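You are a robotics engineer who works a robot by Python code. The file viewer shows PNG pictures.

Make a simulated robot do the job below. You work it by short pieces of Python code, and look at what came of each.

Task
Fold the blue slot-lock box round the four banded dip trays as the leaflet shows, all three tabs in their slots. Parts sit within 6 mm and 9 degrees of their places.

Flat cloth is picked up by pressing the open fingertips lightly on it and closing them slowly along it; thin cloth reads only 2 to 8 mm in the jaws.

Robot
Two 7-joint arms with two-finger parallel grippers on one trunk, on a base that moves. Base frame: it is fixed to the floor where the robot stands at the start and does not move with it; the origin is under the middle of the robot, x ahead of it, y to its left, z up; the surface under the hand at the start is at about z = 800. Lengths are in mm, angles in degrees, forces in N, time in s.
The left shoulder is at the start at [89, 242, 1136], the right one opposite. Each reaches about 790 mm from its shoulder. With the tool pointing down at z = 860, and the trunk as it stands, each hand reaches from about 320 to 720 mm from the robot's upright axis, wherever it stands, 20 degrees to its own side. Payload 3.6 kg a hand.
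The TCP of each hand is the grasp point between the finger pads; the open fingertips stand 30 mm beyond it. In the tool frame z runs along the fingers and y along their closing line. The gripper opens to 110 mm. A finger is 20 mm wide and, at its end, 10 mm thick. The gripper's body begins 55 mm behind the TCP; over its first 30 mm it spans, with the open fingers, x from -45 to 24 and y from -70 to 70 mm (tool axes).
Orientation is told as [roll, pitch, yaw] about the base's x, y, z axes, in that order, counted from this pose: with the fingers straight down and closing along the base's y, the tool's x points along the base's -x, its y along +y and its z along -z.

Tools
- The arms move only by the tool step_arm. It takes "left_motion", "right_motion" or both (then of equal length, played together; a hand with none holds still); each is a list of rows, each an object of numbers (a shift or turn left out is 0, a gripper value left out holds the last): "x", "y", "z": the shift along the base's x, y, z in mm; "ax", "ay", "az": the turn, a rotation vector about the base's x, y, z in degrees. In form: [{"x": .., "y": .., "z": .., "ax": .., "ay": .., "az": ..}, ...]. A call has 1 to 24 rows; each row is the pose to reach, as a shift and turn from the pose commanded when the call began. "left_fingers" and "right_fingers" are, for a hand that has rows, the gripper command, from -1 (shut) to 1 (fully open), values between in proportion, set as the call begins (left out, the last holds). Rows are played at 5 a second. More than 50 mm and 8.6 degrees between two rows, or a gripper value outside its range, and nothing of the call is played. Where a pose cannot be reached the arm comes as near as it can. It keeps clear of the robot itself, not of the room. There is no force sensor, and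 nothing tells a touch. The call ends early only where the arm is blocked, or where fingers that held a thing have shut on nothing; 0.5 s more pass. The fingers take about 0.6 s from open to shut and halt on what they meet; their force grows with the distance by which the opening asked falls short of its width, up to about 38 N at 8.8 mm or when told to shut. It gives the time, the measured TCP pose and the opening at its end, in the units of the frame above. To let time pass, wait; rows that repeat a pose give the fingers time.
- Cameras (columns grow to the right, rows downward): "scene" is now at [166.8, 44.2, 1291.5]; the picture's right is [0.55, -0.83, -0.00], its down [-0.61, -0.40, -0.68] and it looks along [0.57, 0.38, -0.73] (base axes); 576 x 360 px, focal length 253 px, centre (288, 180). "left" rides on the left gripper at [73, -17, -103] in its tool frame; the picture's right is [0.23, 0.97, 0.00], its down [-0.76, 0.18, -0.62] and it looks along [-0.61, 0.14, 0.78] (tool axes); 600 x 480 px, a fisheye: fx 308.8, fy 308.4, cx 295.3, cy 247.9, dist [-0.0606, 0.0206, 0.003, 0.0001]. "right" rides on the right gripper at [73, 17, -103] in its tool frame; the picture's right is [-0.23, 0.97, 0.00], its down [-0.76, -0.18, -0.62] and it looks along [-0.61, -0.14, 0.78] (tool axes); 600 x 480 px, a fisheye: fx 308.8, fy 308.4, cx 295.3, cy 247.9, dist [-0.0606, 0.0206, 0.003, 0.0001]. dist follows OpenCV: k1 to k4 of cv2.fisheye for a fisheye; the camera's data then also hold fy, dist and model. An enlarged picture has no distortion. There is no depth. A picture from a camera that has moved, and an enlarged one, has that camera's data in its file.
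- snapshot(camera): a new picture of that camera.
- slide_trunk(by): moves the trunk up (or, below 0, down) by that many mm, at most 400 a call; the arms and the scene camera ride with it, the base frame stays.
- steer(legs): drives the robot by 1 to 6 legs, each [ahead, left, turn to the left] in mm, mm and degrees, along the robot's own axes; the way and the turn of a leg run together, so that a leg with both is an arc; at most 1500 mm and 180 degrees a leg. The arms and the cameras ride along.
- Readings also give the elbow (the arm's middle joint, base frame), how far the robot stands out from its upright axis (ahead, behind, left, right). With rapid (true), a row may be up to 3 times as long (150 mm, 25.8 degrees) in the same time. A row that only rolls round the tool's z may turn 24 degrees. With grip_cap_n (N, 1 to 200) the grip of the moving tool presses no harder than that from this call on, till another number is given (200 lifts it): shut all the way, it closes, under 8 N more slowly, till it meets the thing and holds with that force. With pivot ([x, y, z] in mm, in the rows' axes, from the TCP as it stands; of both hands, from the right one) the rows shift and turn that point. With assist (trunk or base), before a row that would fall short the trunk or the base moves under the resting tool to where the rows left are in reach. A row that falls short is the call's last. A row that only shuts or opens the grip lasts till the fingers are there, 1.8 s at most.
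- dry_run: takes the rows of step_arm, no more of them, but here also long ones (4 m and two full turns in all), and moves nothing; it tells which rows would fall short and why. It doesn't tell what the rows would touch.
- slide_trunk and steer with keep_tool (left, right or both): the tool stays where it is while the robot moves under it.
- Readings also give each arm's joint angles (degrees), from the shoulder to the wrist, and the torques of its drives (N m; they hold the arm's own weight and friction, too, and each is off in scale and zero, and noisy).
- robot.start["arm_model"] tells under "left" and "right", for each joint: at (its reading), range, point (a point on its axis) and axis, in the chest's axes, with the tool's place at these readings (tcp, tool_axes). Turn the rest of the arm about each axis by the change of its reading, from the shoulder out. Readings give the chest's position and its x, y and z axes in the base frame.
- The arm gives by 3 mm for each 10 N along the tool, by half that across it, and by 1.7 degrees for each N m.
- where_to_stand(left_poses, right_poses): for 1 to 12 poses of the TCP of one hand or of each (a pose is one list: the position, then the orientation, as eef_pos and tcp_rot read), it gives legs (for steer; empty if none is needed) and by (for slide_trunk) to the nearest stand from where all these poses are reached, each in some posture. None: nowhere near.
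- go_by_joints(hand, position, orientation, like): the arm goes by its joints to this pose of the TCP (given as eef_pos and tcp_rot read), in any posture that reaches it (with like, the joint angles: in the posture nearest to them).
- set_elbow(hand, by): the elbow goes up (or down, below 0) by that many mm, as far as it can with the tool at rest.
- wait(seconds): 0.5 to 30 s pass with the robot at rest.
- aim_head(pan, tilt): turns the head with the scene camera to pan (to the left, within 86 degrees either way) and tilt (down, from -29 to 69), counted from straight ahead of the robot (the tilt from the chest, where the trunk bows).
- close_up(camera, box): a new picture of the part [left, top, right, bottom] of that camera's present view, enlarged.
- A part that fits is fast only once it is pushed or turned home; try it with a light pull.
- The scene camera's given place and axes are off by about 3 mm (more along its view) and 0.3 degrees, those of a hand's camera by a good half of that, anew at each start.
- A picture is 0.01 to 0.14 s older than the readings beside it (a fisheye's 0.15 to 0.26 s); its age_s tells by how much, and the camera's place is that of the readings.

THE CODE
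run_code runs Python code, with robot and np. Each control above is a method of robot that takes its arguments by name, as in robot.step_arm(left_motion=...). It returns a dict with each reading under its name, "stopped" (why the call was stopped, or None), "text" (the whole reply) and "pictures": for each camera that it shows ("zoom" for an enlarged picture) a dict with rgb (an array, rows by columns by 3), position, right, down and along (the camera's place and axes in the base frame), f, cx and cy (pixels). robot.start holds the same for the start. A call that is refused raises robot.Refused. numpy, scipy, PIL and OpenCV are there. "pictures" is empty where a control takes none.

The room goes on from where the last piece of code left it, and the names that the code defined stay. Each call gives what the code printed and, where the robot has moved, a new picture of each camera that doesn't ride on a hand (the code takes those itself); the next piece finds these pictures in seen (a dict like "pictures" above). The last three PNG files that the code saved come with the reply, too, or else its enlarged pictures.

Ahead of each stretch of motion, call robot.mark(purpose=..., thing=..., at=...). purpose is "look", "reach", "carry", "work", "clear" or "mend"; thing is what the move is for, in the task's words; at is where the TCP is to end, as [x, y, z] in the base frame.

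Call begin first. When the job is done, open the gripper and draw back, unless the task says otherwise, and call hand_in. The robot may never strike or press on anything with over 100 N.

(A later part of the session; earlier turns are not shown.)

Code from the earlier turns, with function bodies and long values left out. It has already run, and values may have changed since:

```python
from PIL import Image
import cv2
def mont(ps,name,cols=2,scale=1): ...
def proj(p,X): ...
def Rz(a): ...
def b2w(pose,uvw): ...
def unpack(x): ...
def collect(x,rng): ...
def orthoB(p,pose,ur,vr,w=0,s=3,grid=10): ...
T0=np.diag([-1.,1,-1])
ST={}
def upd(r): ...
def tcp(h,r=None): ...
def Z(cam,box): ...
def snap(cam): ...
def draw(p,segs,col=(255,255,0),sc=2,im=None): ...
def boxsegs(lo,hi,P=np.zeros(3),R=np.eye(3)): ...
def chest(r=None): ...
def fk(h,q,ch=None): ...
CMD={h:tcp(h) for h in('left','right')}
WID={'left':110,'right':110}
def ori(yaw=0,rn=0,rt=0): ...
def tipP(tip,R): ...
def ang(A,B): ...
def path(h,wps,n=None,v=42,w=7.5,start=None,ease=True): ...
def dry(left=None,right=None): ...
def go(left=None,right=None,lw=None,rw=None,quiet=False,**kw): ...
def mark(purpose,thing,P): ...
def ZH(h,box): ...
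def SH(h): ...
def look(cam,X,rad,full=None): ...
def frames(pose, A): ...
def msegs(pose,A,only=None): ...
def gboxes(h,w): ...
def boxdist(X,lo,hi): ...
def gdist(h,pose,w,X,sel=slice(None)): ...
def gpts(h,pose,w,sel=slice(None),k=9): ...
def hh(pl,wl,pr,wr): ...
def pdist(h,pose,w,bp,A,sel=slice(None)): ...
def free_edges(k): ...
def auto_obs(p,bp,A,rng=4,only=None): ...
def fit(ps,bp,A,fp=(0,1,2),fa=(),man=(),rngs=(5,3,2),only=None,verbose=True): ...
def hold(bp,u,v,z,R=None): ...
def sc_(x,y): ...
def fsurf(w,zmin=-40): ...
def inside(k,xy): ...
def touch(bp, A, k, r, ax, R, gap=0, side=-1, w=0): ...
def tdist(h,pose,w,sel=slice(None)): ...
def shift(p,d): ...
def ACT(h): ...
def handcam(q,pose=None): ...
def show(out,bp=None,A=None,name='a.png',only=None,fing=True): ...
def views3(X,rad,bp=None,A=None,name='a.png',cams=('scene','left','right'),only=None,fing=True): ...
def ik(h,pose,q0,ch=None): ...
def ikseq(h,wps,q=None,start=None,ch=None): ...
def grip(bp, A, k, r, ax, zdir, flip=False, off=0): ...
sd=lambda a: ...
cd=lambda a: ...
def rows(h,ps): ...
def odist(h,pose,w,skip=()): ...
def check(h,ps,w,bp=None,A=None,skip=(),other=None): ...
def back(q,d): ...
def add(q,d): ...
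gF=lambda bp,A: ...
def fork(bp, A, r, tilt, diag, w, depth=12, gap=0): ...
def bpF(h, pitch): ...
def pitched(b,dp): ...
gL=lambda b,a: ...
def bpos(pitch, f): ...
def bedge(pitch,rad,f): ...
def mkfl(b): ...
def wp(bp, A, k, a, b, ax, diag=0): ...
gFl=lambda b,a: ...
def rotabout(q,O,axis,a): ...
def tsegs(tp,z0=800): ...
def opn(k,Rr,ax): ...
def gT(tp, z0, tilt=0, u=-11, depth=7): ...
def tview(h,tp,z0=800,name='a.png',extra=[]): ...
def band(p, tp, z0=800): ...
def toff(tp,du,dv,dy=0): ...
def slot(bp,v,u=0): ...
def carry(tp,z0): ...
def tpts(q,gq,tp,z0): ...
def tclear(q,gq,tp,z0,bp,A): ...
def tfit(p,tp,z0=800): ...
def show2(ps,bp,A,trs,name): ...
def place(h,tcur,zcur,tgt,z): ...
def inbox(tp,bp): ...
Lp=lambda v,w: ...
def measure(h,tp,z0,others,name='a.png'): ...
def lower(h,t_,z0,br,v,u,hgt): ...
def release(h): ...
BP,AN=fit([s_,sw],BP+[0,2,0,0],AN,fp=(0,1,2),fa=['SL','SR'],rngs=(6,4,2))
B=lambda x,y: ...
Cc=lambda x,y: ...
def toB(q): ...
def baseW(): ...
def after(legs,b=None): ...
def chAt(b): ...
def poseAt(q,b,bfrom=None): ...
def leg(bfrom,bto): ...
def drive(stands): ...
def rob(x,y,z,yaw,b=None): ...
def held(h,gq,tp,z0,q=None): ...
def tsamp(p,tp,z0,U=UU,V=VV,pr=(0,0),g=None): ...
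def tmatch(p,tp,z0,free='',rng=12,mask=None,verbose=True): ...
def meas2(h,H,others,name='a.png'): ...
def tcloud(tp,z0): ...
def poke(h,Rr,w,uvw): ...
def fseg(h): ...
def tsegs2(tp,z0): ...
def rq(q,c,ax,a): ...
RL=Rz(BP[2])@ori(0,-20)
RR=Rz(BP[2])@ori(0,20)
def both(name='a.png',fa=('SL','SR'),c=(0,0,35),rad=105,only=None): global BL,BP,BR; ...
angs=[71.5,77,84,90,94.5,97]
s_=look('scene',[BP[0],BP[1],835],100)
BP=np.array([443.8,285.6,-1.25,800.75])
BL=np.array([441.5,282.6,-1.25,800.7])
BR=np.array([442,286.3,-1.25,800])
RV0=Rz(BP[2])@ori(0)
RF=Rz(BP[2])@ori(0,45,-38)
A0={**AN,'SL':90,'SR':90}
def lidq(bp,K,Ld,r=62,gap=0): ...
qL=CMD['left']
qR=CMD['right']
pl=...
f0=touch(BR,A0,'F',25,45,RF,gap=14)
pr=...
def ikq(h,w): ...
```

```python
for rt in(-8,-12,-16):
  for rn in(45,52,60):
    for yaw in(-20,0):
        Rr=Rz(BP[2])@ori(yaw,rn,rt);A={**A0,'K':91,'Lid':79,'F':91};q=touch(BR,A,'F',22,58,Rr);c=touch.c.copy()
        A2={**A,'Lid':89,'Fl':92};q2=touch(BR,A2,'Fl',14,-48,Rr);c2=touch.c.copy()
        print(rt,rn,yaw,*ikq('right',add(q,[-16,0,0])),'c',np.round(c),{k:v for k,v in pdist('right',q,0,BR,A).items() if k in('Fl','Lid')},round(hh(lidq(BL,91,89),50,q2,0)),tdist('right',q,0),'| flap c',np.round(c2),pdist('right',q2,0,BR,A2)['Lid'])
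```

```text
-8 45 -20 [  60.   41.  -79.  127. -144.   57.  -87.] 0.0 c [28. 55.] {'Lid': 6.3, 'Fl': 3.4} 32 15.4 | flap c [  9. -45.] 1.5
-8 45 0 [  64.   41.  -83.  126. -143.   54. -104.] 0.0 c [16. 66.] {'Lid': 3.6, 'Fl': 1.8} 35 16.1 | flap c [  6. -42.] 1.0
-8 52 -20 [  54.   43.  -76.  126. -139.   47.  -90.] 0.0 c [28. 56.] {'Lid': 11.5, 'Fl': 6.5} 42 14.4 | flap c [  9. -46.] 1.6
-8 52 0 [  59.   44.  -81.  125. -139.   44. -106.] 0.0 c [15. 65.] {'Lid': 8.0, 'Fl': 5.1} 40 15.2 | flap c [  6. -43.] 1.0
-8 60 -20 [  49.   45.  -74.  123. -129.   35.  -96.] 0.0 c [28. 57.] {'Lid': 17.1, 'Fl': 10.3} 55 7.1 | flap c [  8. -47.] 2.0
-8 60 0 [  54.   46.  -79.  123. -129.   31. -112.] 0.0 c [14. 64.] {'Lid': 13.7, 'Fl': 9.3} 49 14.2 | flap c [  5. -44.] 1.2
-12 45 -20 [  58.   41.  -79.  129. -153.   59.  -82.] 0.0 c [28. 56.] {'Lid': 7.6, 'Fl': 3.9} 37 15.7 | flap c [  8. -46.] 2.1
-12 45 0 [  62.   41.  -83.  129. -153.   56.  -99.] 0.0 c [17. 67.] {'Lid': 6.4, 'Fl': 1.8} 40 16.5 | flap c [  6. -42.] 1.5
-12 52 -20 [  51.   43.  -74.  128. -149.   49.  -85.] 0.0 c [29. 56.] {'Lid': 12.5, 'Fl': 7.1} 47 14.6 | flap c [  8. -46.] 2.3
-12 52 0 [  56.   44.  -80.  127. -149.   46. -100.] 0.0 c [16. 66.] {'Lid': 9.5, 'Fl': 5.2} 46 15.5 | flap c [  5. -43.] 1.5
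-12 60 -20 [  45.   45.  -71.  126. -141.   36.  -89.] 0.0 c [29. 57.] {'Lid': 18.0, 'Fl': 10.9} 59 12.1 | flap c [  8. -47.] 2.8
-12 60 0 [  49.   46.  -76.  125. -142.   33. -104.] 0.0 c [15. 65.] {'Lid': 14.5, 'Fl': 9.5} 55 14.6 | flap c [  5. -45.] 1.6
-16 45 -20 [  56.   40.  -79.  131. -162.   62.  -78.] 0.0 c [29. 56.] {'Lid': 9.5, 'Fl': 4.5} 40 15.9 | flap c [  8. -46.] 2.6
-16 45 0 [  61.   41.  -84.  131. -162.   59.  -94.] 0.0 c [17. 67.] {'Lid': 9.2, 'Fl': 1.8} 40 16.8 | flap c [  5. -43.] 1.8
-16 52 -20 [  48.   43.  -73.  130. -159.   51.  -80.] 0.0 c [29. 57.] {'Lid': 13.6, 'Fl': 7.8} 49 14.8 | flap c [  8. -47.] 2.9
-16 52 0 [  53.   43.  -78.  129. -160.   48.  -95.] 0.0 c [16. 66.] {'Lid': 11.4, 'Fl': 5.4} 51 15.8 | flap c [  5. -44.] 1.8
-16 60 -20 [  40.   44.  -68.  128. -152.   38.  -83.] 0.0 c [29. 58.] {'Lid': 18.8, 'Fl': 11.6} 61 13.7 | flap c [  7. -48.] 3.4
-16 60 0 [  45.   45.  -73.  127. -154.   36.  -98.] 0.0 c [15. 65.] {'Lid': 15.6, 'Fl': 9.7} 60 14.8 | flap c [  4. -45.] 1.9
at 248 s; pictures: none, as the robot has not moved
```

```python
RF=Rz(BP[2])@ori(-20,50,-13);f0=touch(BR,A0,'F',22,58,RF,gap=7);ikseq('right',[('f0',f0)])
pl=[add(qL,[0,5,0]),add(qL,[0,14,2]),add(qL,[8,28,14])];pr=[add(qR,[0,-5,0]),add(qR,[0,-14,1]),add(qR,[-8,-24,3])]
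mark('clear','side walls of the box',pl[-1][0]);go(left=pl,right=pr)
AN.update(SL=90,SR=90);sw,l_,r_=both()
def wallv(p,bp,k):
    # lateral place of the tab's top, from an ortho picture at w=55
    s=1 if k=='SL' else -1;return orthoB(p,bp,(-70,70),sorted((s*58,s*82)),w=55,s=6,grid=5)
for p_,b_ in((l_,BL),(r_,BR)): fit([p_],b_,AN,fp=(0,1,2,3),fa=('SL','SR'),rngs=(4,2.5,1.5))
```

```text
f0 [  53.   42.  -75.  127. -151.   52.  -84.] err 0.0 elbow [ 227. -212.  952.] wrist [302.  67. 958.]
left cmd [452.33 396.09 880.38] err [ 1.55  0.85 -1.78] [-0.1  -0.1   0.24] w 0.2 q [97.6, 49.2, -99.5, 104.4, 118.3, -74.0, 70.4] tq [14.87, -0.69, 6.67, -0.16, 0.01, 0.19, 0.04]
right cmd [432.11 177.44 867.6 ] err [-0.69 -1.    2.1 ] [0.2  0.1  0.04] w 0.0 q [88.7, 30.8, -90.7, 105.2, -119.4, 78.5, -126.7] tq [13.85, -0.87, 5.75, 0.25, 0.22, -0.29, -0.07]
fit [443.68 285.15  -0.97 800.75] {'F': 86, 'K': 40.1, 'Lid': 38.7, 'SR': 91.0, 'SL': 90.6, 'Fl': 77, 'T': 88} n {'SL': 12, 'F': 16, 'K': 5, 'Lid': 19, 'SR': 3} rms 0.25
fit [440.24 283.92  -1.99 800.61] {'F': 86, 'K': 40.1, 'Lid': 38.7, 'SR': 91.0, 'SL': 90.6, 'Fl': 77, 'T': 88} n {'SL': 5, 'F': 4, 'K': 3, 'Lid': 4, 'SR': 7} rms 0.31
fit [442.97 285.29  -0.3  798.14] {'F': 86, 'K': 40.1, 'Lid': 38.7, 'SR': 91.0, 'SL': 90.6, 'Fl': 77, 'T': 88} n {'SL': 10, 'F': 7, 'K': 1, 'Lid': 7, 'SR': 5} rms 0.34
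fit [440.06 283.42  -1.62 802.78] {'F': 86, 'K': 40.1, 'Lid': 38.7, 'SR': 95.2, 'SL': 88.7, 'Fl': 77, 'T': 88} n {'SL': 4, 'F': 6, 'K': 2, 'Lid': 4, 'SR': 9} rms 0.22
fit [443.22 287.63  -0.76 797.  ] {'F': 86, 'K': 40.1, 'Lid': 38.7, 'SR': 88.6, 'SL': 91.0, 'Fl': 77, 'T': 88} n {'SL': 11, 'F': 8, 'K': 1, 'Lid': 9, 'SR': 5} rms 0.35
at 249 s; pictures: scene, a.png, b.png
```

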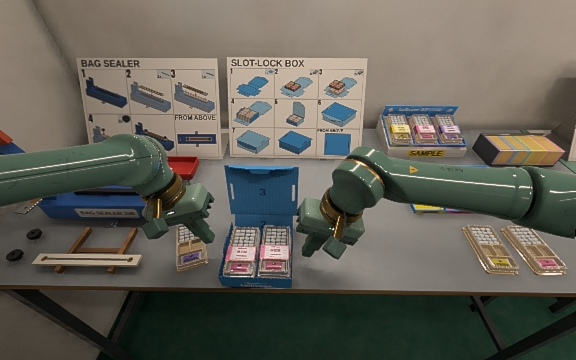

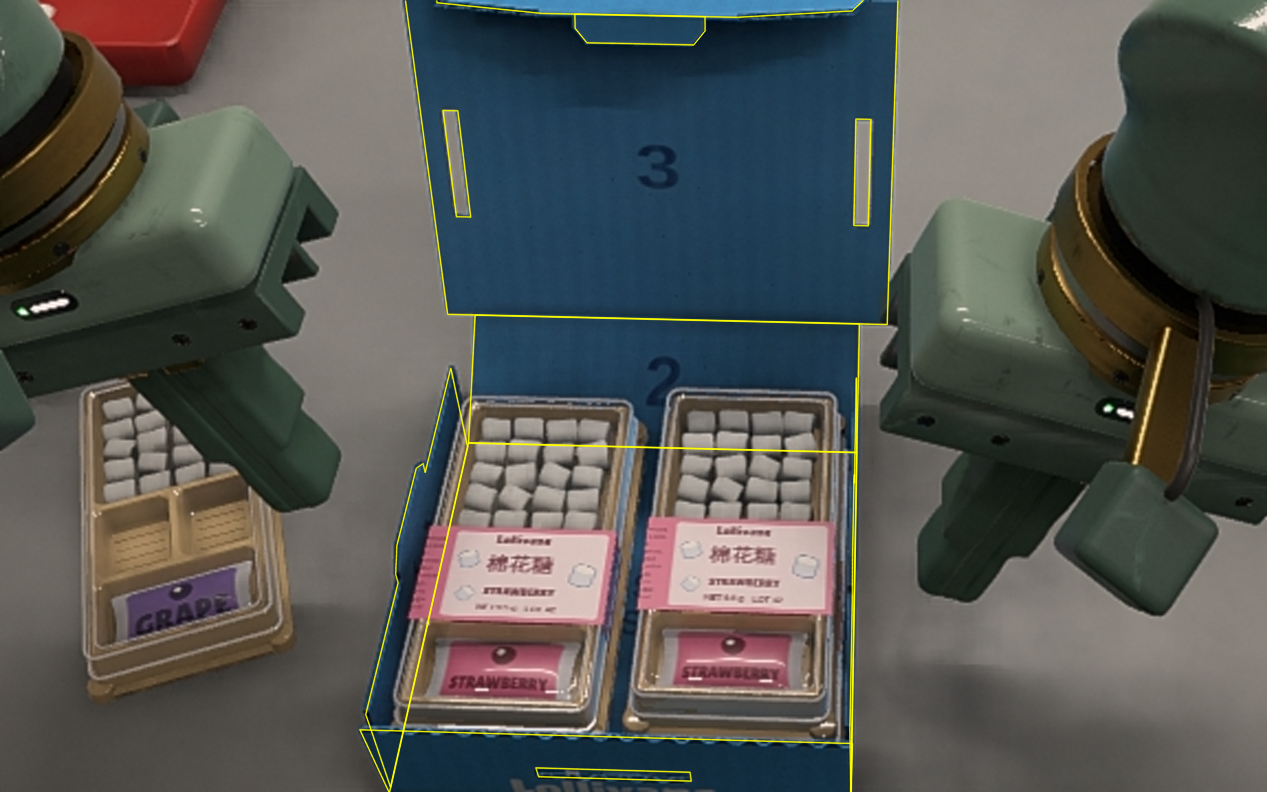

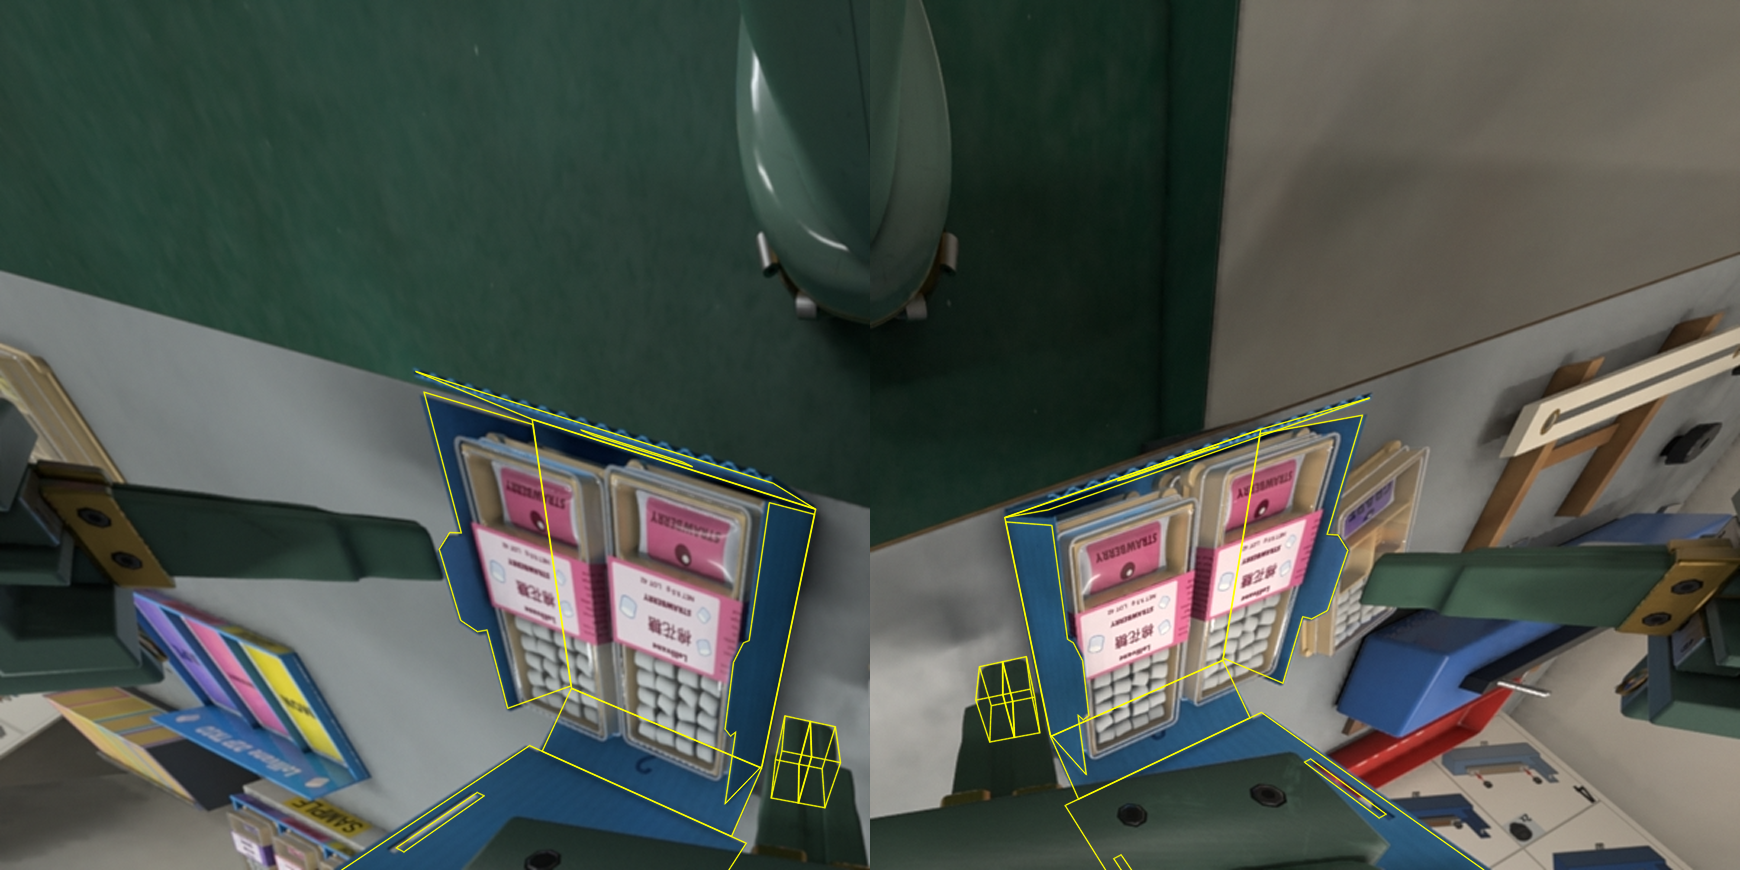

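```python
ims=[]
for sgn in(1,-1):
    c=proj(sw,b2w(BP,[-15,sgn*69.5,45]));z_=look('scene',b2w(BP,[-15,sgn*69.5,45]),52)
    sl=[b2w(BP,[u,sgn*v,55]) for u,v in((20.8,66.8),(20.8,71.8),(-22.6,71.8),(-22.6,66.8))]
    im=draw(z_,list(zip(sl,sl[1:]+sl[:1])),sc=2.6);ims.append(im[:,450:1050])
Image.fromarray(np.concatenate(ims,1)).save('a.png')
```

```text
at 249 s; pictures: a.png
```

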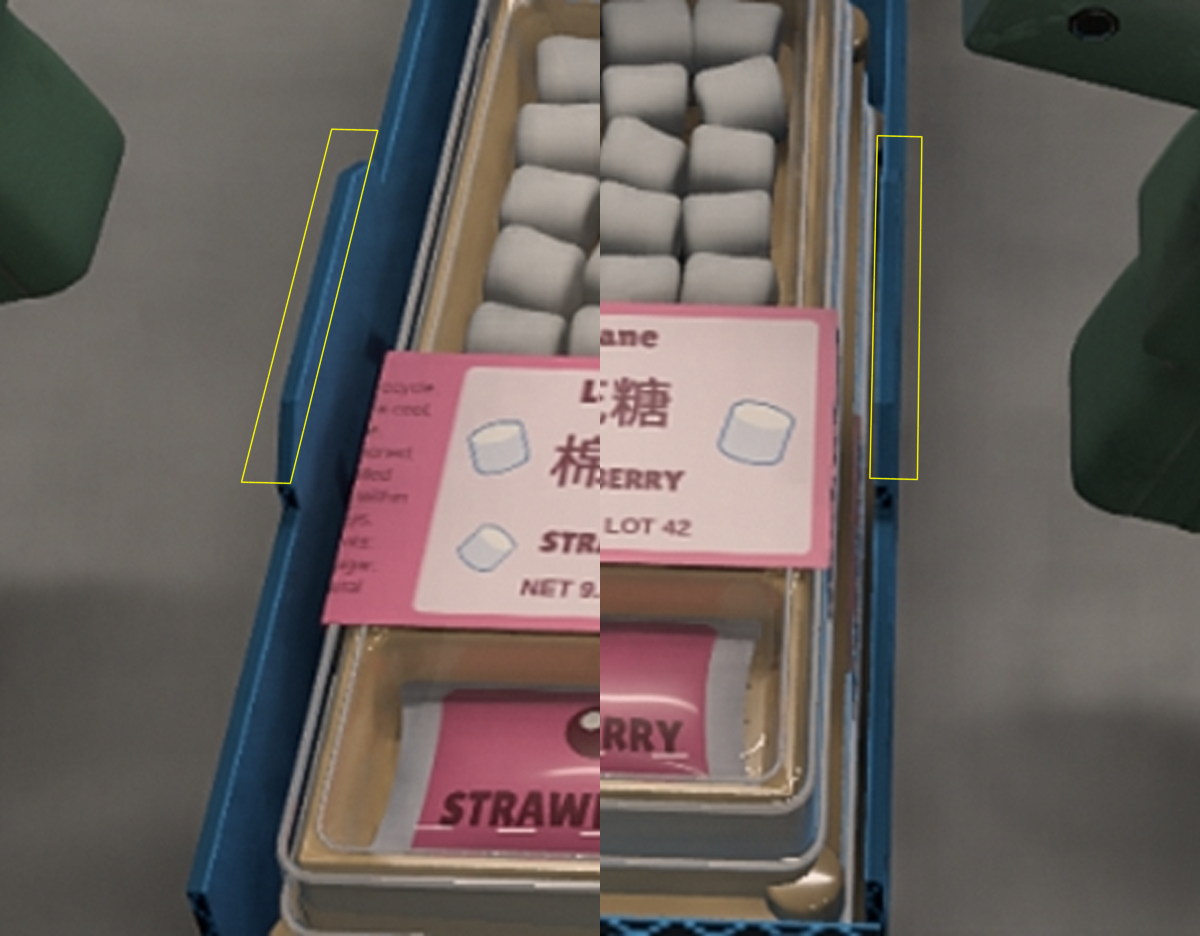

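```python
BL=np.array([441.3,283,-1.1,800.7]);BR=np.array([442.5,286,-1.1,799.3]);A0=dict(AN);RV0=Rz(-1.1)@T0
f0=touch(BR,A0,'F',22,58,RF,gap=6)
pl=path('left',[tipP(b2w(BL,[60,138,85]),Rz(BP[2])@ori(0,-10)),tipP(b2w(BL,[135,136,99]),Rz(BP[2])@ori(0,-3)),tipP(b2w(BL,[148,90,100]),RV0),tipP(b2w(BL,[144,0,98]),RV0)],n=14)
pr=path('right',[tipP(b2w(BR,[-68,-100,34]),Rz(BP[2])@ori(-12,38,-8)),tipP(b2w(BR,[-90,-82,27]),Rz(BP[2])@ori(-17,46,-11)),f0],n=14)
check('left',pl,50,BL,A0,other=pr);check('right',pr,0,BR,A0);print(dry(left=pl,right=pr))
```

```text
0 [460. 395. 860.] tab 48.9 ('grape', 23) [('SL', 17.3), ('Fl', 51.4), ('Lid', 60.5)] hh 158
1 [477. 409. 872.] tab 63.4 ('grape', 37) [('SL', 35.3), ('Fl', 41.6), ('Lid', 48.4)] hh 175
2 [494. 418. 882.] tab 75.1 ('grape', 49) [('Fl', 35.6), ('Lid', 37.0), ('SL', 53.1)] hh 188
3 [515. 420. 889.] tab 83.2 ('sealer', 50) [('Lid', 27.5), ('Fl', 32.8), ('SL', 59.5)] hh 197
4 [541. 420. 894.] tab 89.8 ('sealer', 48) [('Lid', 24.2), ('Fl', 32.2), ('SL', 67.5)] hh 210
5 [565. 419. 898.] tab 95.0 ('sealer', 50) [('Lid', 20.1), ('Fl', 30.4), ('T', 68.8)] hh 225
6 [580. 416. 900.] tab 98.0 ('sealer', 54) [('Lid', 17.9), ('Fl', 26.8), ('T', 64.5)] hh 234
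7 [587. 398. 900.] tab 99.5 ('sealer', 71) [('Lid', 8.1), ('Fl', 13.0), ('T', 48.5)] hh 225
8 [591. 372. 901.] tab 100.6 ('grape', 89) [('Lid', 12.3), ('Fl', 12.3), ('T', 30.7)] hh 209
9 [591. 350. 901.] tab 100.6 ('grape', 99) [('Lid', 12.7), ('Fl', 12.7), ('T', 27.5)] hh 196
10 [590. 328. 900.] tab 100.3 ('grape', 112) [('Lid', 12.6), ('Fl', 12.6), ('T', 27.2)] hh 183
11 [589. 305. 900.] tab 99.7 ('grape', 128) [('Lid', 11.4), ('Fl', 11.4), ('T', 25.9)] hh 167
12 [587. 288. 899.] tab 99.1 ('grape', 140) [('Lid', 9.6), ('Fl', 9.6), ('T', 24.0)] hh 155
13 [585. 280. 899.] tab 98.7 ('grape', 146) [('Lid', 8.4), ('Fl', 8.4), ('T', 22.8)] hh 149
0 [427. 187. 839.] tab 35.7 ('grape', 204) [('SR', 20.6), ('B', 47.6), ('F', 47.7)]
1 [418. 185. 839.] tab 35.0 ('grape', 206) [('SR', 21.9), ('F', 40.8), ('B', 48.2)]
2 [410. 185. 838.] tab 34.0 ('grape', 207) [('SR', 22.6), ('F', 34.5), ('B', 48.4)]
3 [402. 185. 838.] tab 32.8 ('grape', 208) [('SR', 22.7), ('F', 28.9), ('B', 48.1)]
4 [394. 185. 837.] tab 31.4 ('grape', 209) [('SR', 22.5), ('F', 24.4), ('B', 47.3)]
5 [386. 186. 836.] tab 29.9 ('grape', 210) [('F', 21.5), ('SR', 21.8), ('B', 46.2)]
6 [379. 187. 834.] tab 28.3 ('grape', 210) [('F', 20.6), ('SR', 22.2), ('B', 45.4)]
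7 [372. 187. 833.] tab 26.6 ('grape', 211) [('F', 21.4), ('SR', 23.2), ('B', 44.9)]
8 [363. 191. 831.] tab 25.3 ('grape', 211) [('F', 21.0), ('SR', 22.8), ('B', 43.0)]
9 [355. 197. 829.] tab 26.3 ('grape', 208) [('F', 18.3), ('SR', 20.8), ('B', 39.4)]
10 [351. 204. 827.] tab 26.8 ('grape', 202) [('F', 15.0), ('SR', 18.5), ('B', 35.0)]
11 [352. 214. 824.] tab 24.1 ('grape', 193) [('F', 10.0), ('SR', 14.0), ('B', 27.6)]
12 [354. 224. 821.] tab 20.5 ('grape', 182) [('F', 7.8), ('SR', 13.1), ('B', 20.9)]
13 [356. 230. 820.] tab 18.3 ('grape', 177) [('F', 6.5), ('SR', 12.8), ('B', 18.5)]
every row is in reach
at 249 s; pictures: scene
```

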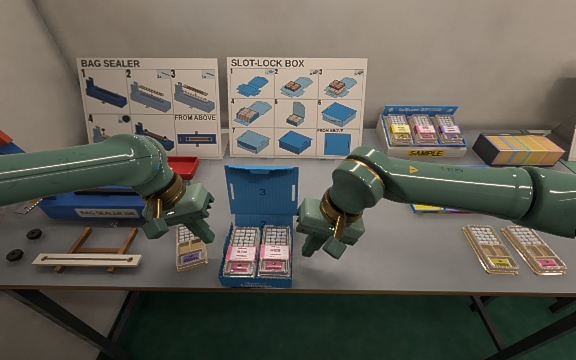

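```python
mark('reach','lid of the box',pl[-1][0]);go(left=pl,right=pr,lw=50)
sw=look('scene',b2w(BP,[25,0,90]),135);BP,As=fit([sw],BP,AN,fa=('K','Lid','F'),rngs=(5,3,2))
r_=look('right',b2w(BR,[0,0,50]),130);l_=look('left',b2w(BL,[100,0,110]),100)
mont([draw(sw,msegs(BP,As)+fseg('right')+fseg('left'),sc=2.2)],'a.png',cols=1);mont([draw(l_,msegs(BL,AN)+fseg('left'),sc=1.45),draw(r_,msegs(BR,AN)+fseg('right')+fseg('left'),sc=1.45)],'b.png')
```

```text
left cmd [585.27 280.24 928.7 ] err [ 0.23  0.29 -1.6 ] [-0.1 -0.1 -0. ] w 49.2 q [104.9, 5.2, -102.9, 51.4, 131.3, -99.2, 73.8] tq [19.27, 0.05, 4.94, -1.54, -0.18, 0.04, -0.06]
right cmd [349.02 207.41 838.66] err [0.71 0.94 1.14] [ 0.03 -0.06 -0.02] w 0.0 q [55.4, 42.5, -78.4, 127.2, -151.8, 49.6, -80.6] tq [8.45, 1.83, 4.57, 2.92, -0.05, -0.97, 0.01]
fit [444.63 285.21  -0.97 800.75] {'F': 84.6, 'K': 40.2, 'Lid': 39.3, 'SR': 91.0, 'SL': 90.6, 'Fl': 77, 'T': 88} n {'SL': 12, 'F': 17, 'K': 5, 'Lid': 26, 'SR': 3} rms 0.15
at 252 s; pictures: scene, a.png, b.png
```

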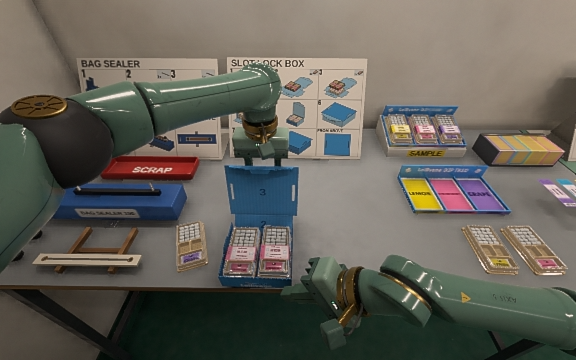

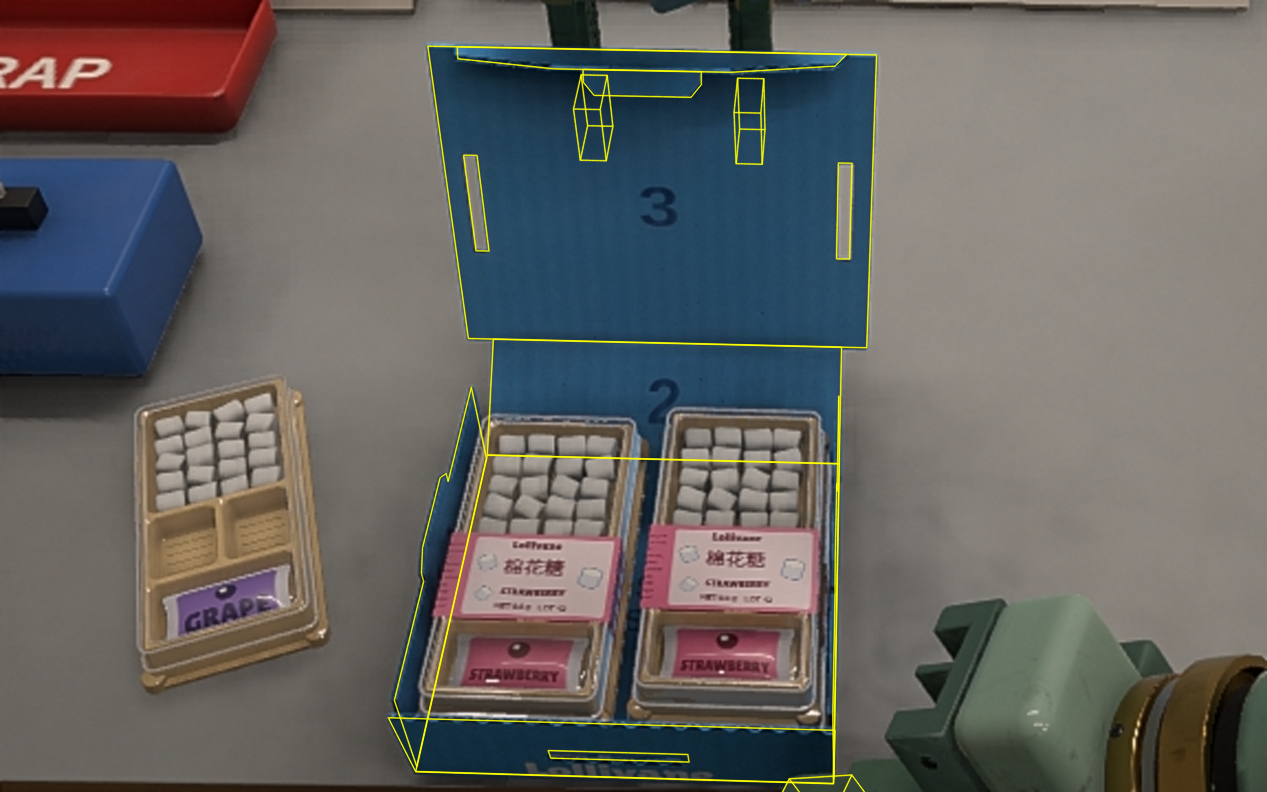

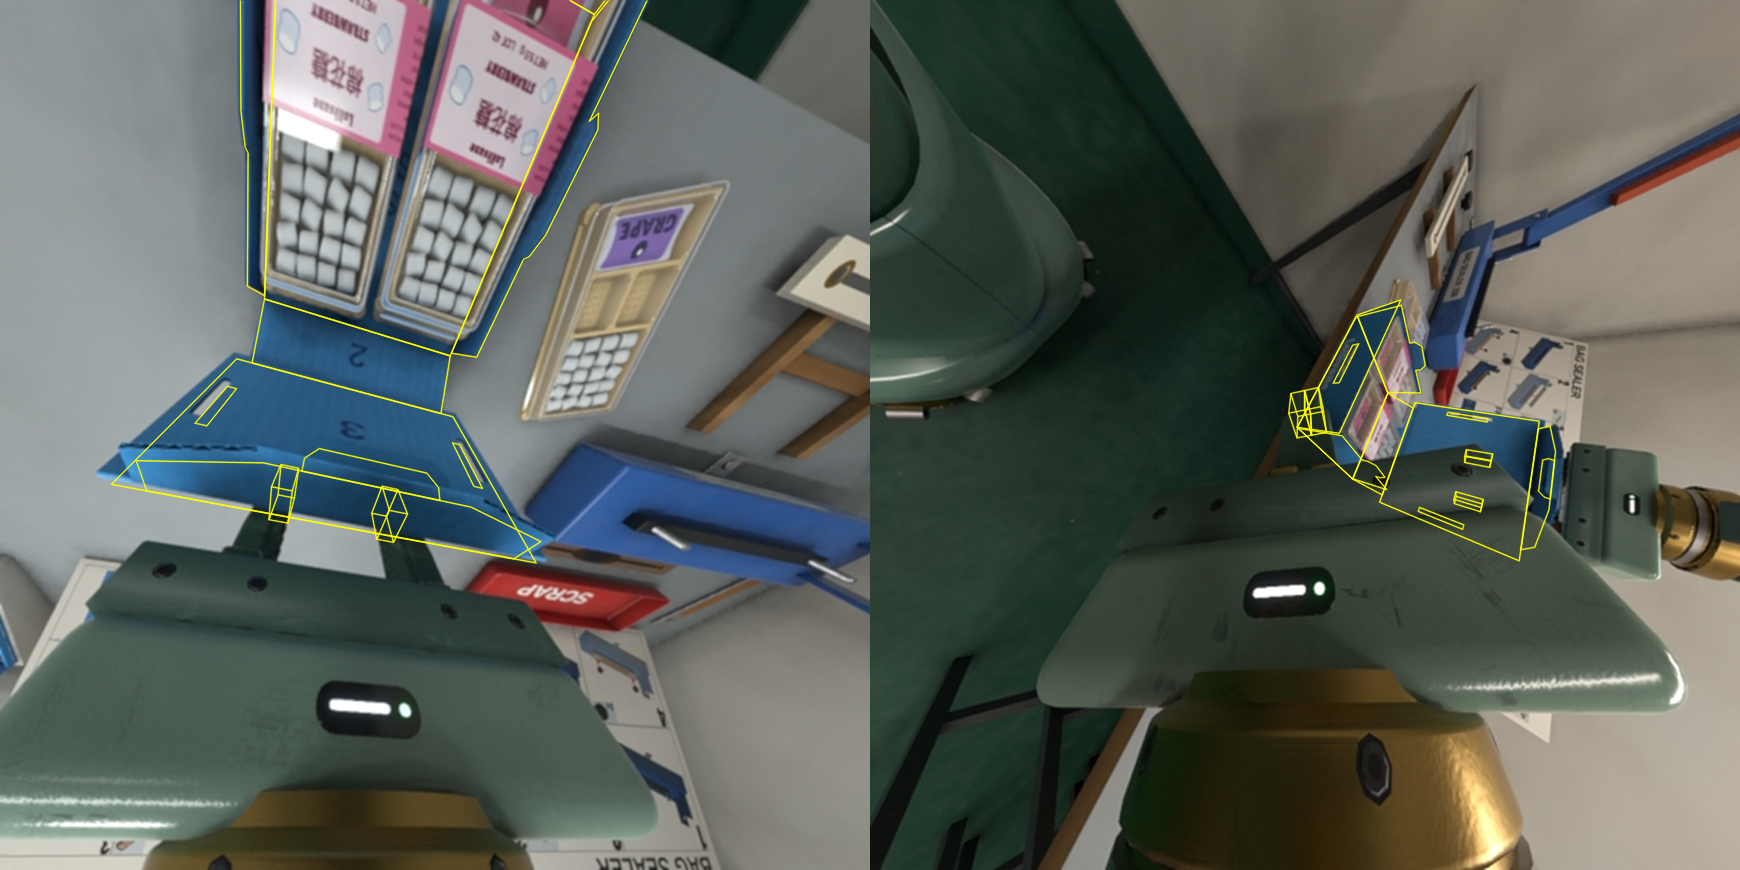

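```python
AN.update(As)
def Kn(Ld,r=64): return 42+(Ld-36.5)*(1+45.4*np.cos(np.radians(Ld))/r)
q0=CMD['left'];qs=[lidq(BL,Kn(Ld),Ld,r=64) for Ld in(41,44,47,50,53,56,59,62,65,67,68)]
pl=[(q0[0]+(qs[0][0]-q0[0])*k,RV0) for k in(.2,.47,.75)]+qs
print([np.round((q[0]-[BL[0],BL[1],830.7])[[0,2]]).tolist() for q in pl],Kn(68))
f1=touch(BR,{**AN,'F':86},'F',22,58,RF,gap=0);pr=path('right',[f1],n=3)
mark('work','back wall and lid of the box',pl[-1][0]);go(left=pl,right=pr)
AN.update(K=round(Kn(68),1),Lid=68)
def tri3(fa=('K','Lid'),rngs=(8,5,3,2),c=(-10,0,50),upd_=True):
    global BP
    sw=look('scene',b2w(BP,c),105);bp,As=fit([sw],BP,AN,fa=fa,rngs=rngs)
    if upd_: BP=bp;AN.update(As)
    r_=look('right',b2w(BR,[-40,0,45]),80);l_=look('left',b2w(BL,[-15,0,55]),120)
    mont([draw(sw,msegs(bp,As)+fseg('right'),sc=2.2)],'a.png',cols=1);mont([draw(l_,msegs(BL,As)+fseg('left'),sc=1.45),draw(r_,msegs(BR,As)+fseg('right'),sc=1.45)],'b.png');return sw,l_,r_
sw,l_,r_=tri3(upd_=False)
```

```text
[[136.0, 98.0], [126.0, 98.0], [114.0, 98.0], [105.0, 98.0], [94.0, 100.0], [83.0, 100.0], [73.0, 100.0], [63.0, 98.0], [54.0, 95.0], [45.0, 92.0], [38.0, 87.0], [31.0, 83.0], [27.0, 79.0], [25.0, 78.0]] 81.870701394439
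left cmd [466.74 282.51 908.42] err [ 0.78  1.25 -1.92] [-0.1 -0.1 -0. ] w 49.2 q [110.0, 19.2, -108.7, 93.3, 123.4, -87.9, 95.6] tq [16.23, -0.78, 6.4, -1.73, -0.02, -0.1, -0.03]
right cmd [355.   207.29 839.08] err [-1.45 -0.92  0.42] [-0.01 -0.15 -0.02] w 0.0 q [56.1, 42.4, -78.3, 126.2, -150.3, 49.0, -81.4] tq [8.67, 0.81, 4.84, 2.71, -0.03, -0.94, 0.02]
fit [444.79 285.36  -1.16 800.75] {'F': 84.6, 'K': 87.8, 'Lid': 62.2, 'SR': 91.0, 'SL': 90.6, 'Fl': 77, 'T': 88} n {'SL': 2, 'F': 15, 'K': 1, 'Lid': 26, 'Fl': 7, 'SR': 2} rms 0.18
at 256 s; pictures: scene, a.png, b.png
```

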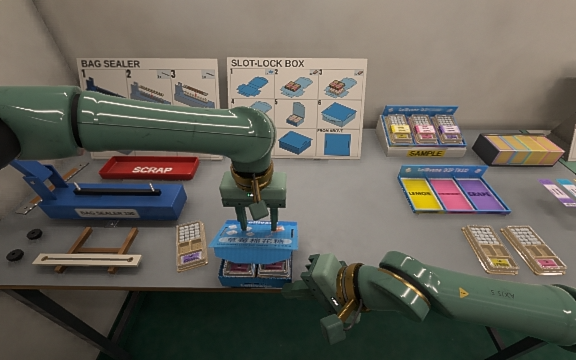

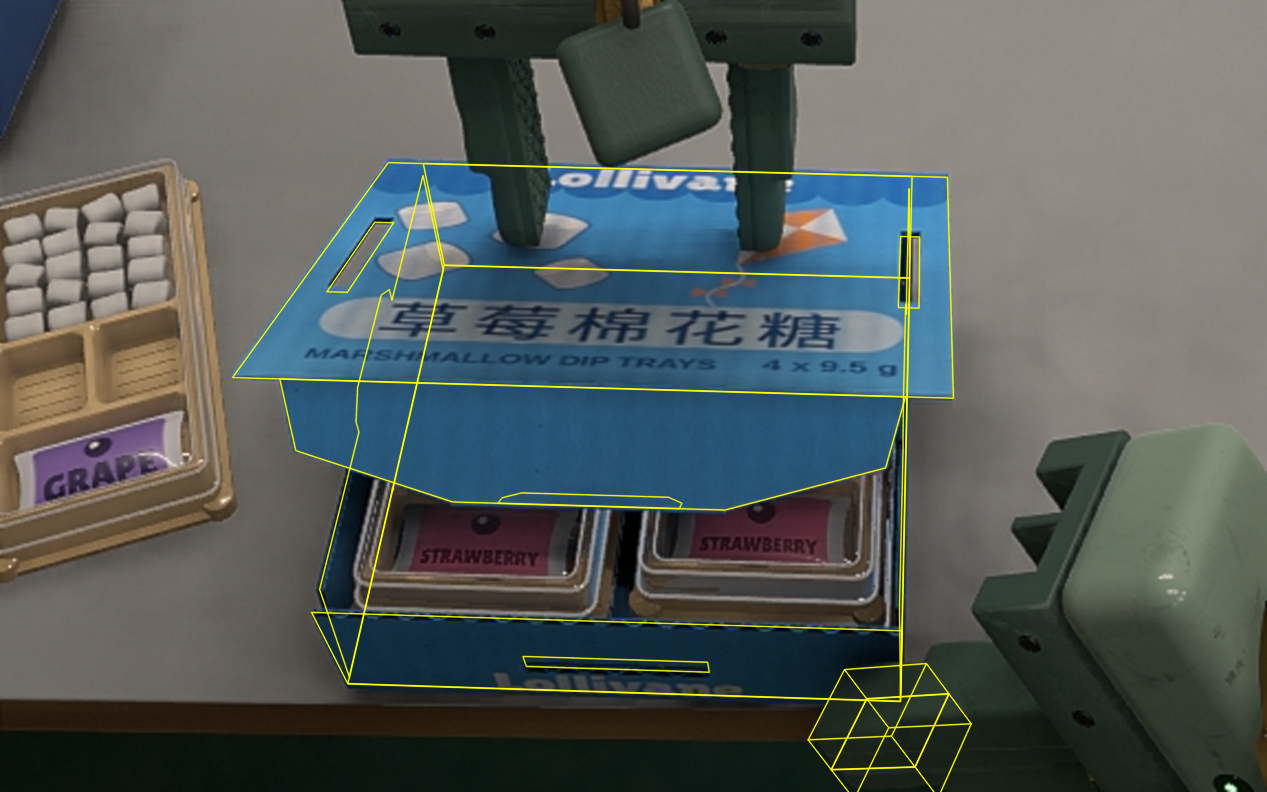

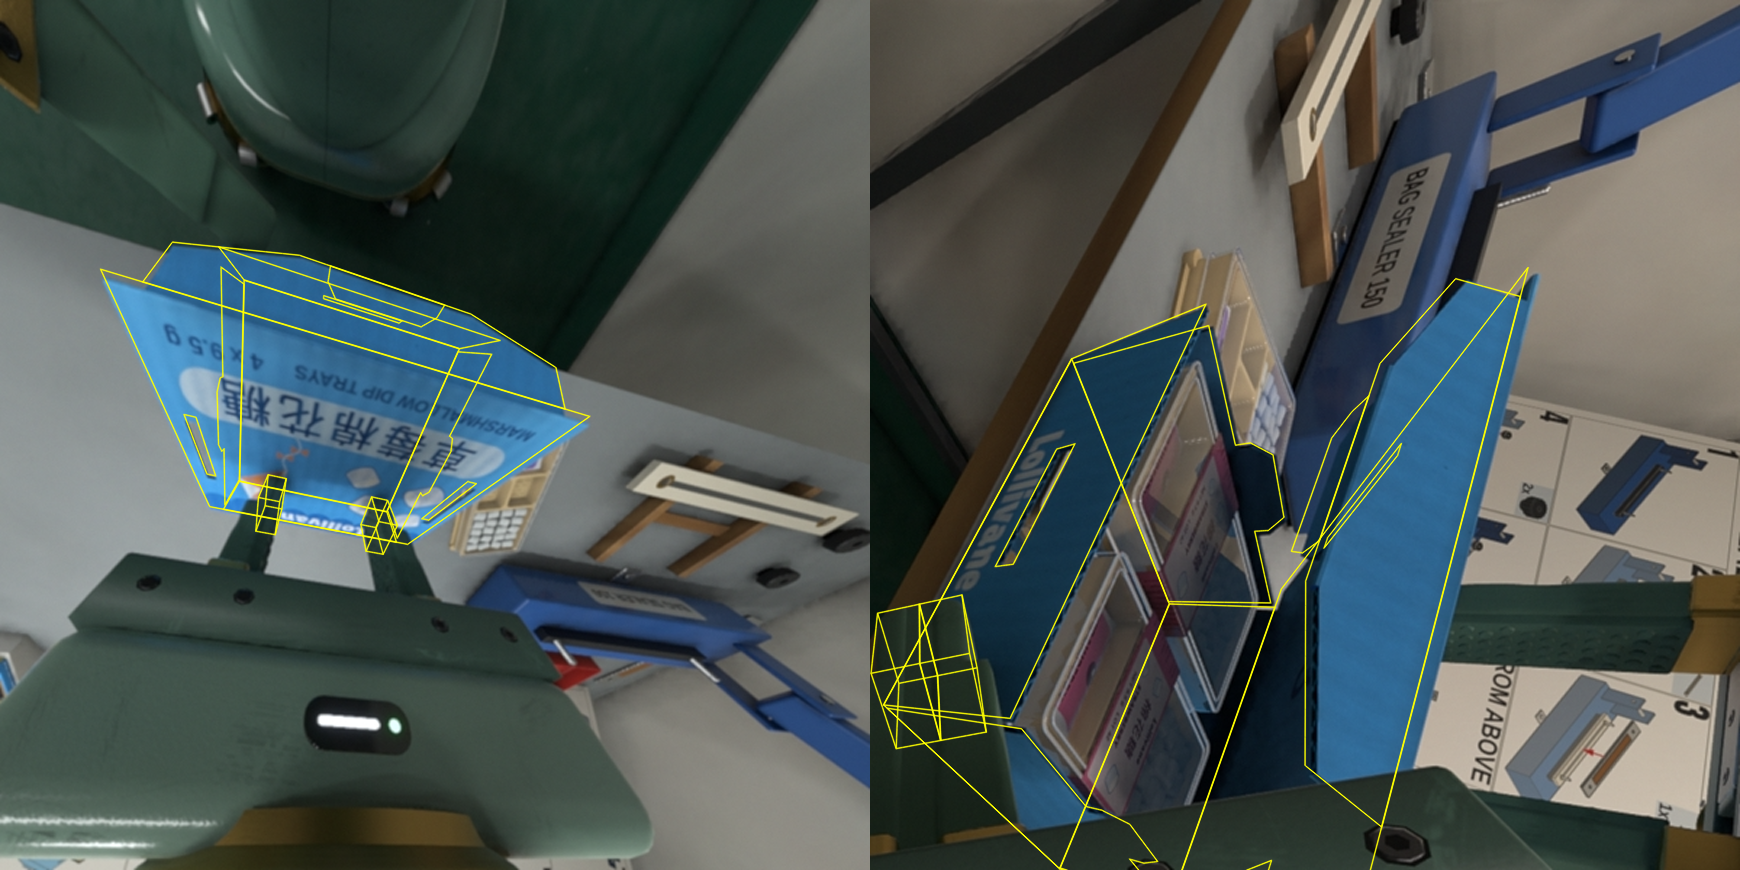

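```python
AN.update(K=87.8,Lid=62.2);qa=CMD['left'];ref=lidq(BL,87.8,62.2,r=58.5)[0]
def lq(K,ab,extra=(0,0,0)): return (qa[0]+lidq(BL,K,ab-K,r=58.5)[0]-ref+extra,RV0)
pl=[lq(88.8,153),lq(90,157),lq(90.7,161),lq(91,164),lq(91,165.5)]
f2=touch(BR,{**AN,'F':91},'F',22,58,RF,gap=-1.5);pr=path('right',[f2],n=5)
mark('work','front wall and lid of the box',pl[-1][0]);go(left=pl,right=pr)
AN.update(K=91,Lid=74.5,F=90);sw,l_,r_=tri3(fa=('K','Lid','F'),upd_=False)
```

```text
left cmd [458.04 282.68 893.92] err [0.58 0.67 0.98] [-0.1 -0.1 -0. ] w 49.2 q [108.8, 19.5, -109.4, 95.2, 121.0, -86.3, 96.9] tq [16.02, 0.08, 6.23, -0.95, -0.14, 0.03, 0.03]
right cmd [358.92 207.22 840.29] err [-0.25  0.01  0.31] [-0.01 -0.15 -0.02] w 0.0 q [56.6, 42.3, -78.3, 125.8, -149.4, 48.9, -81.8] tq [9.35, 1.64, 4.6, 2.91, -0.05, -1.09, -0.01]
fit [443.84 285.32  -0.98 800.75] {'F': 92.1, 'K': 89.4, 'Lid': 75.0, 'SR': 91.0, 'SL': 90.6, 'Fl': 77, 'T': 88} n {'SL': 5, 'F': 4, 'Lid': 26, 'Fl': 2, 'SR': 1} rms 0.18
at 257 s; pictures: scene, a.png, b.png
```

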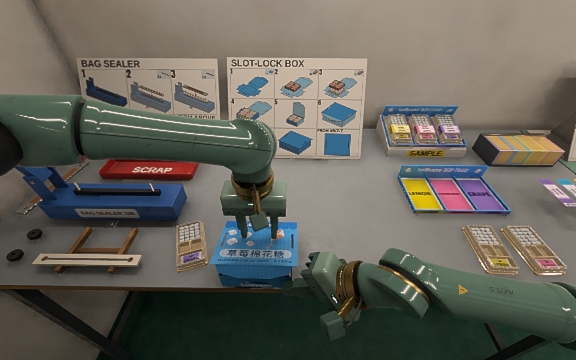

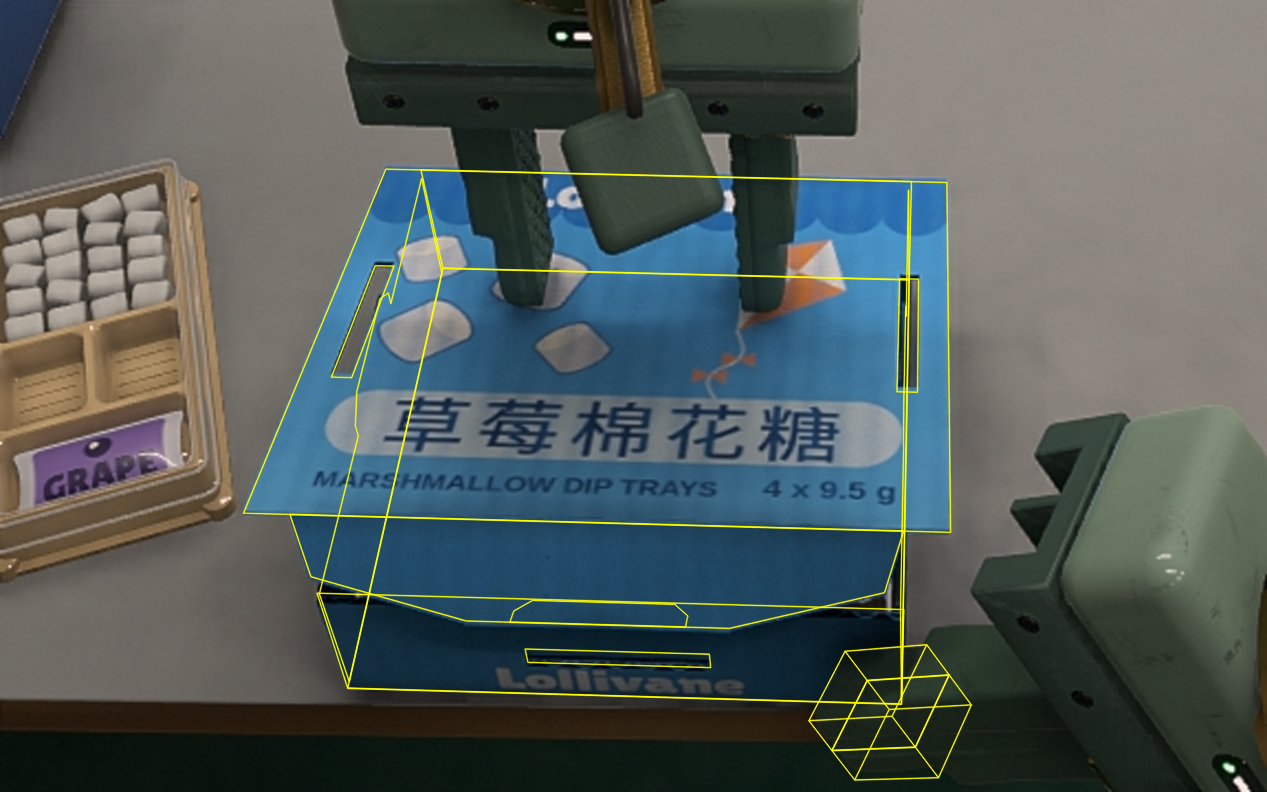

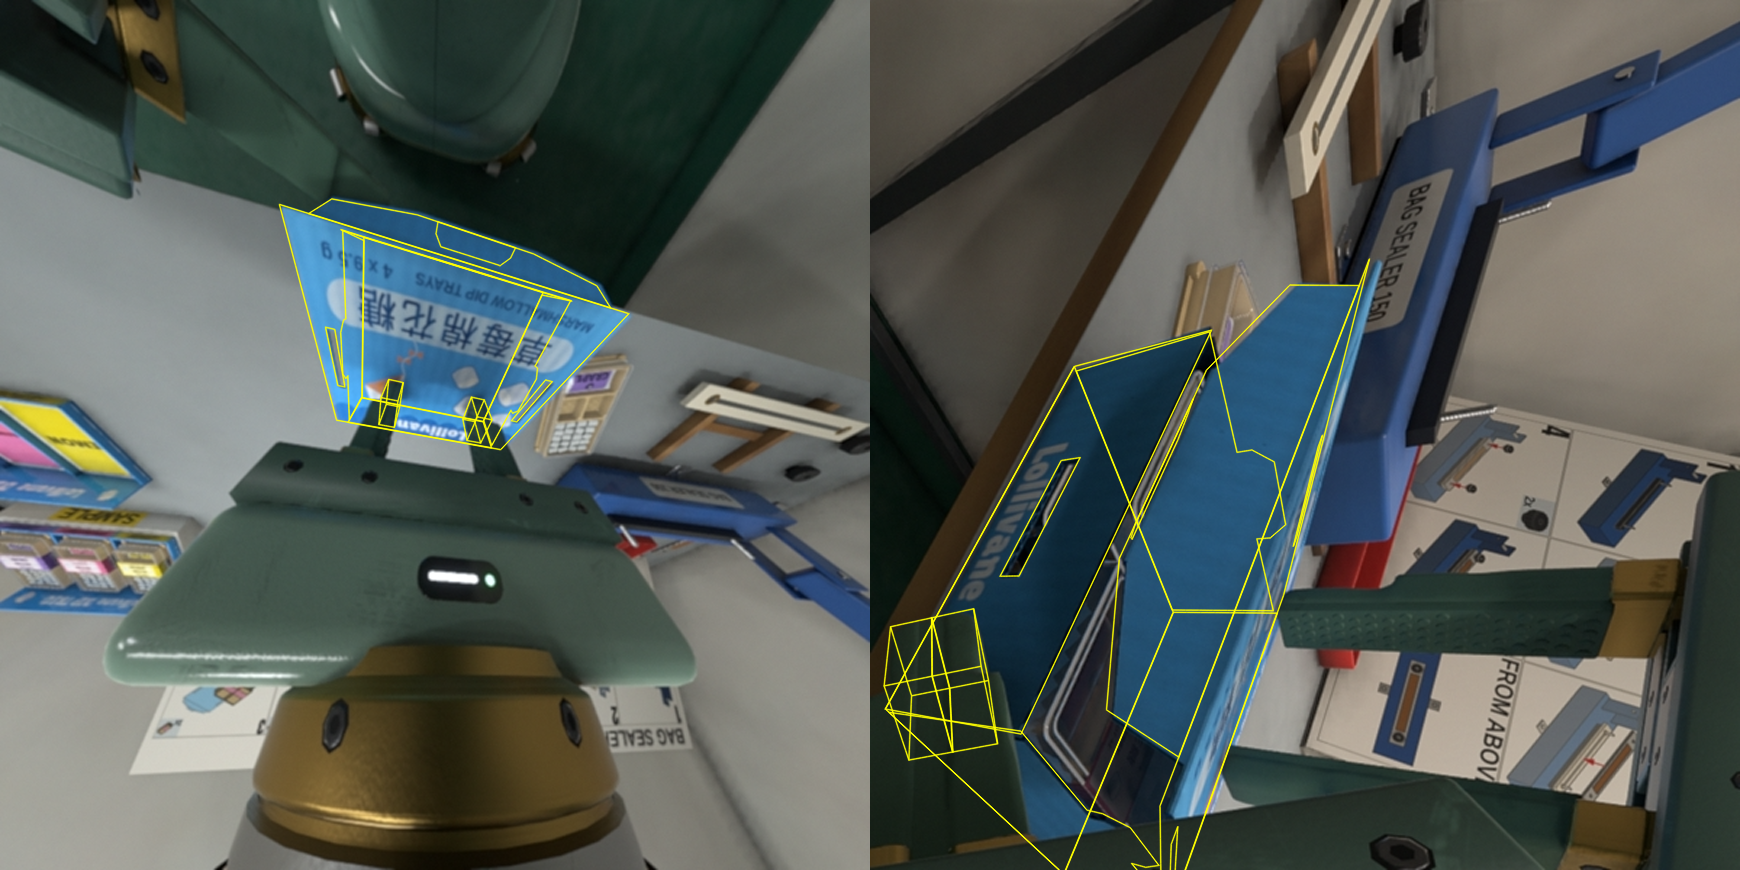

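```python
pl=[lq(91.2,168),lq(91.4,170.5),lq(91.5,172.5)];go(left=pl)
AN.update(K=90.5,Lid=81,F=91);sw,l_,r_=tri3(fa=('K','Lid'),upd_=False)
def tabs(name='c.png'):
    ims=[]
    for c,r in(([0,69.5,50],32),([0,-69.5,50],32),([-68,0,25],32)):
        ims.append(cv2.resize(look('scene',b2w(BP,c),r)['rgb'],None,fx=1.6,fy=1.6)[:,(260 if c[1] else 60):(660 if c[1] else 860)])
    Image.fromarray(np.concatenate(ims,1)).save(name)
tabs()
```

```text
left cmd [456.19 282.71 886.92] err [ 0.54  0.57 -0.92] [-0.1 -0.1 -0. ] w 49.2 q [108.0, 19.4, -109.7, 95.3, 119.9, -85.6, 97.0] tq [15.87, -0.65, 6.26, -0.89, -0.11, 0.04, 0.02]
fit [443.71 285.16  -0.99 800.75] {'F': 91, 'K': 89.1, 'Lid': 82.7, 'SR': 91.0, 'SL': 90.6, 'Fl': 77, 'T': 88} n {'SL': 5, 'F': 3, 'Lid': 26, 'Fl': 1, 'SR': 1} rms 0.18
at 258 s; pictures: scene, a.png, b.png, c.png
```

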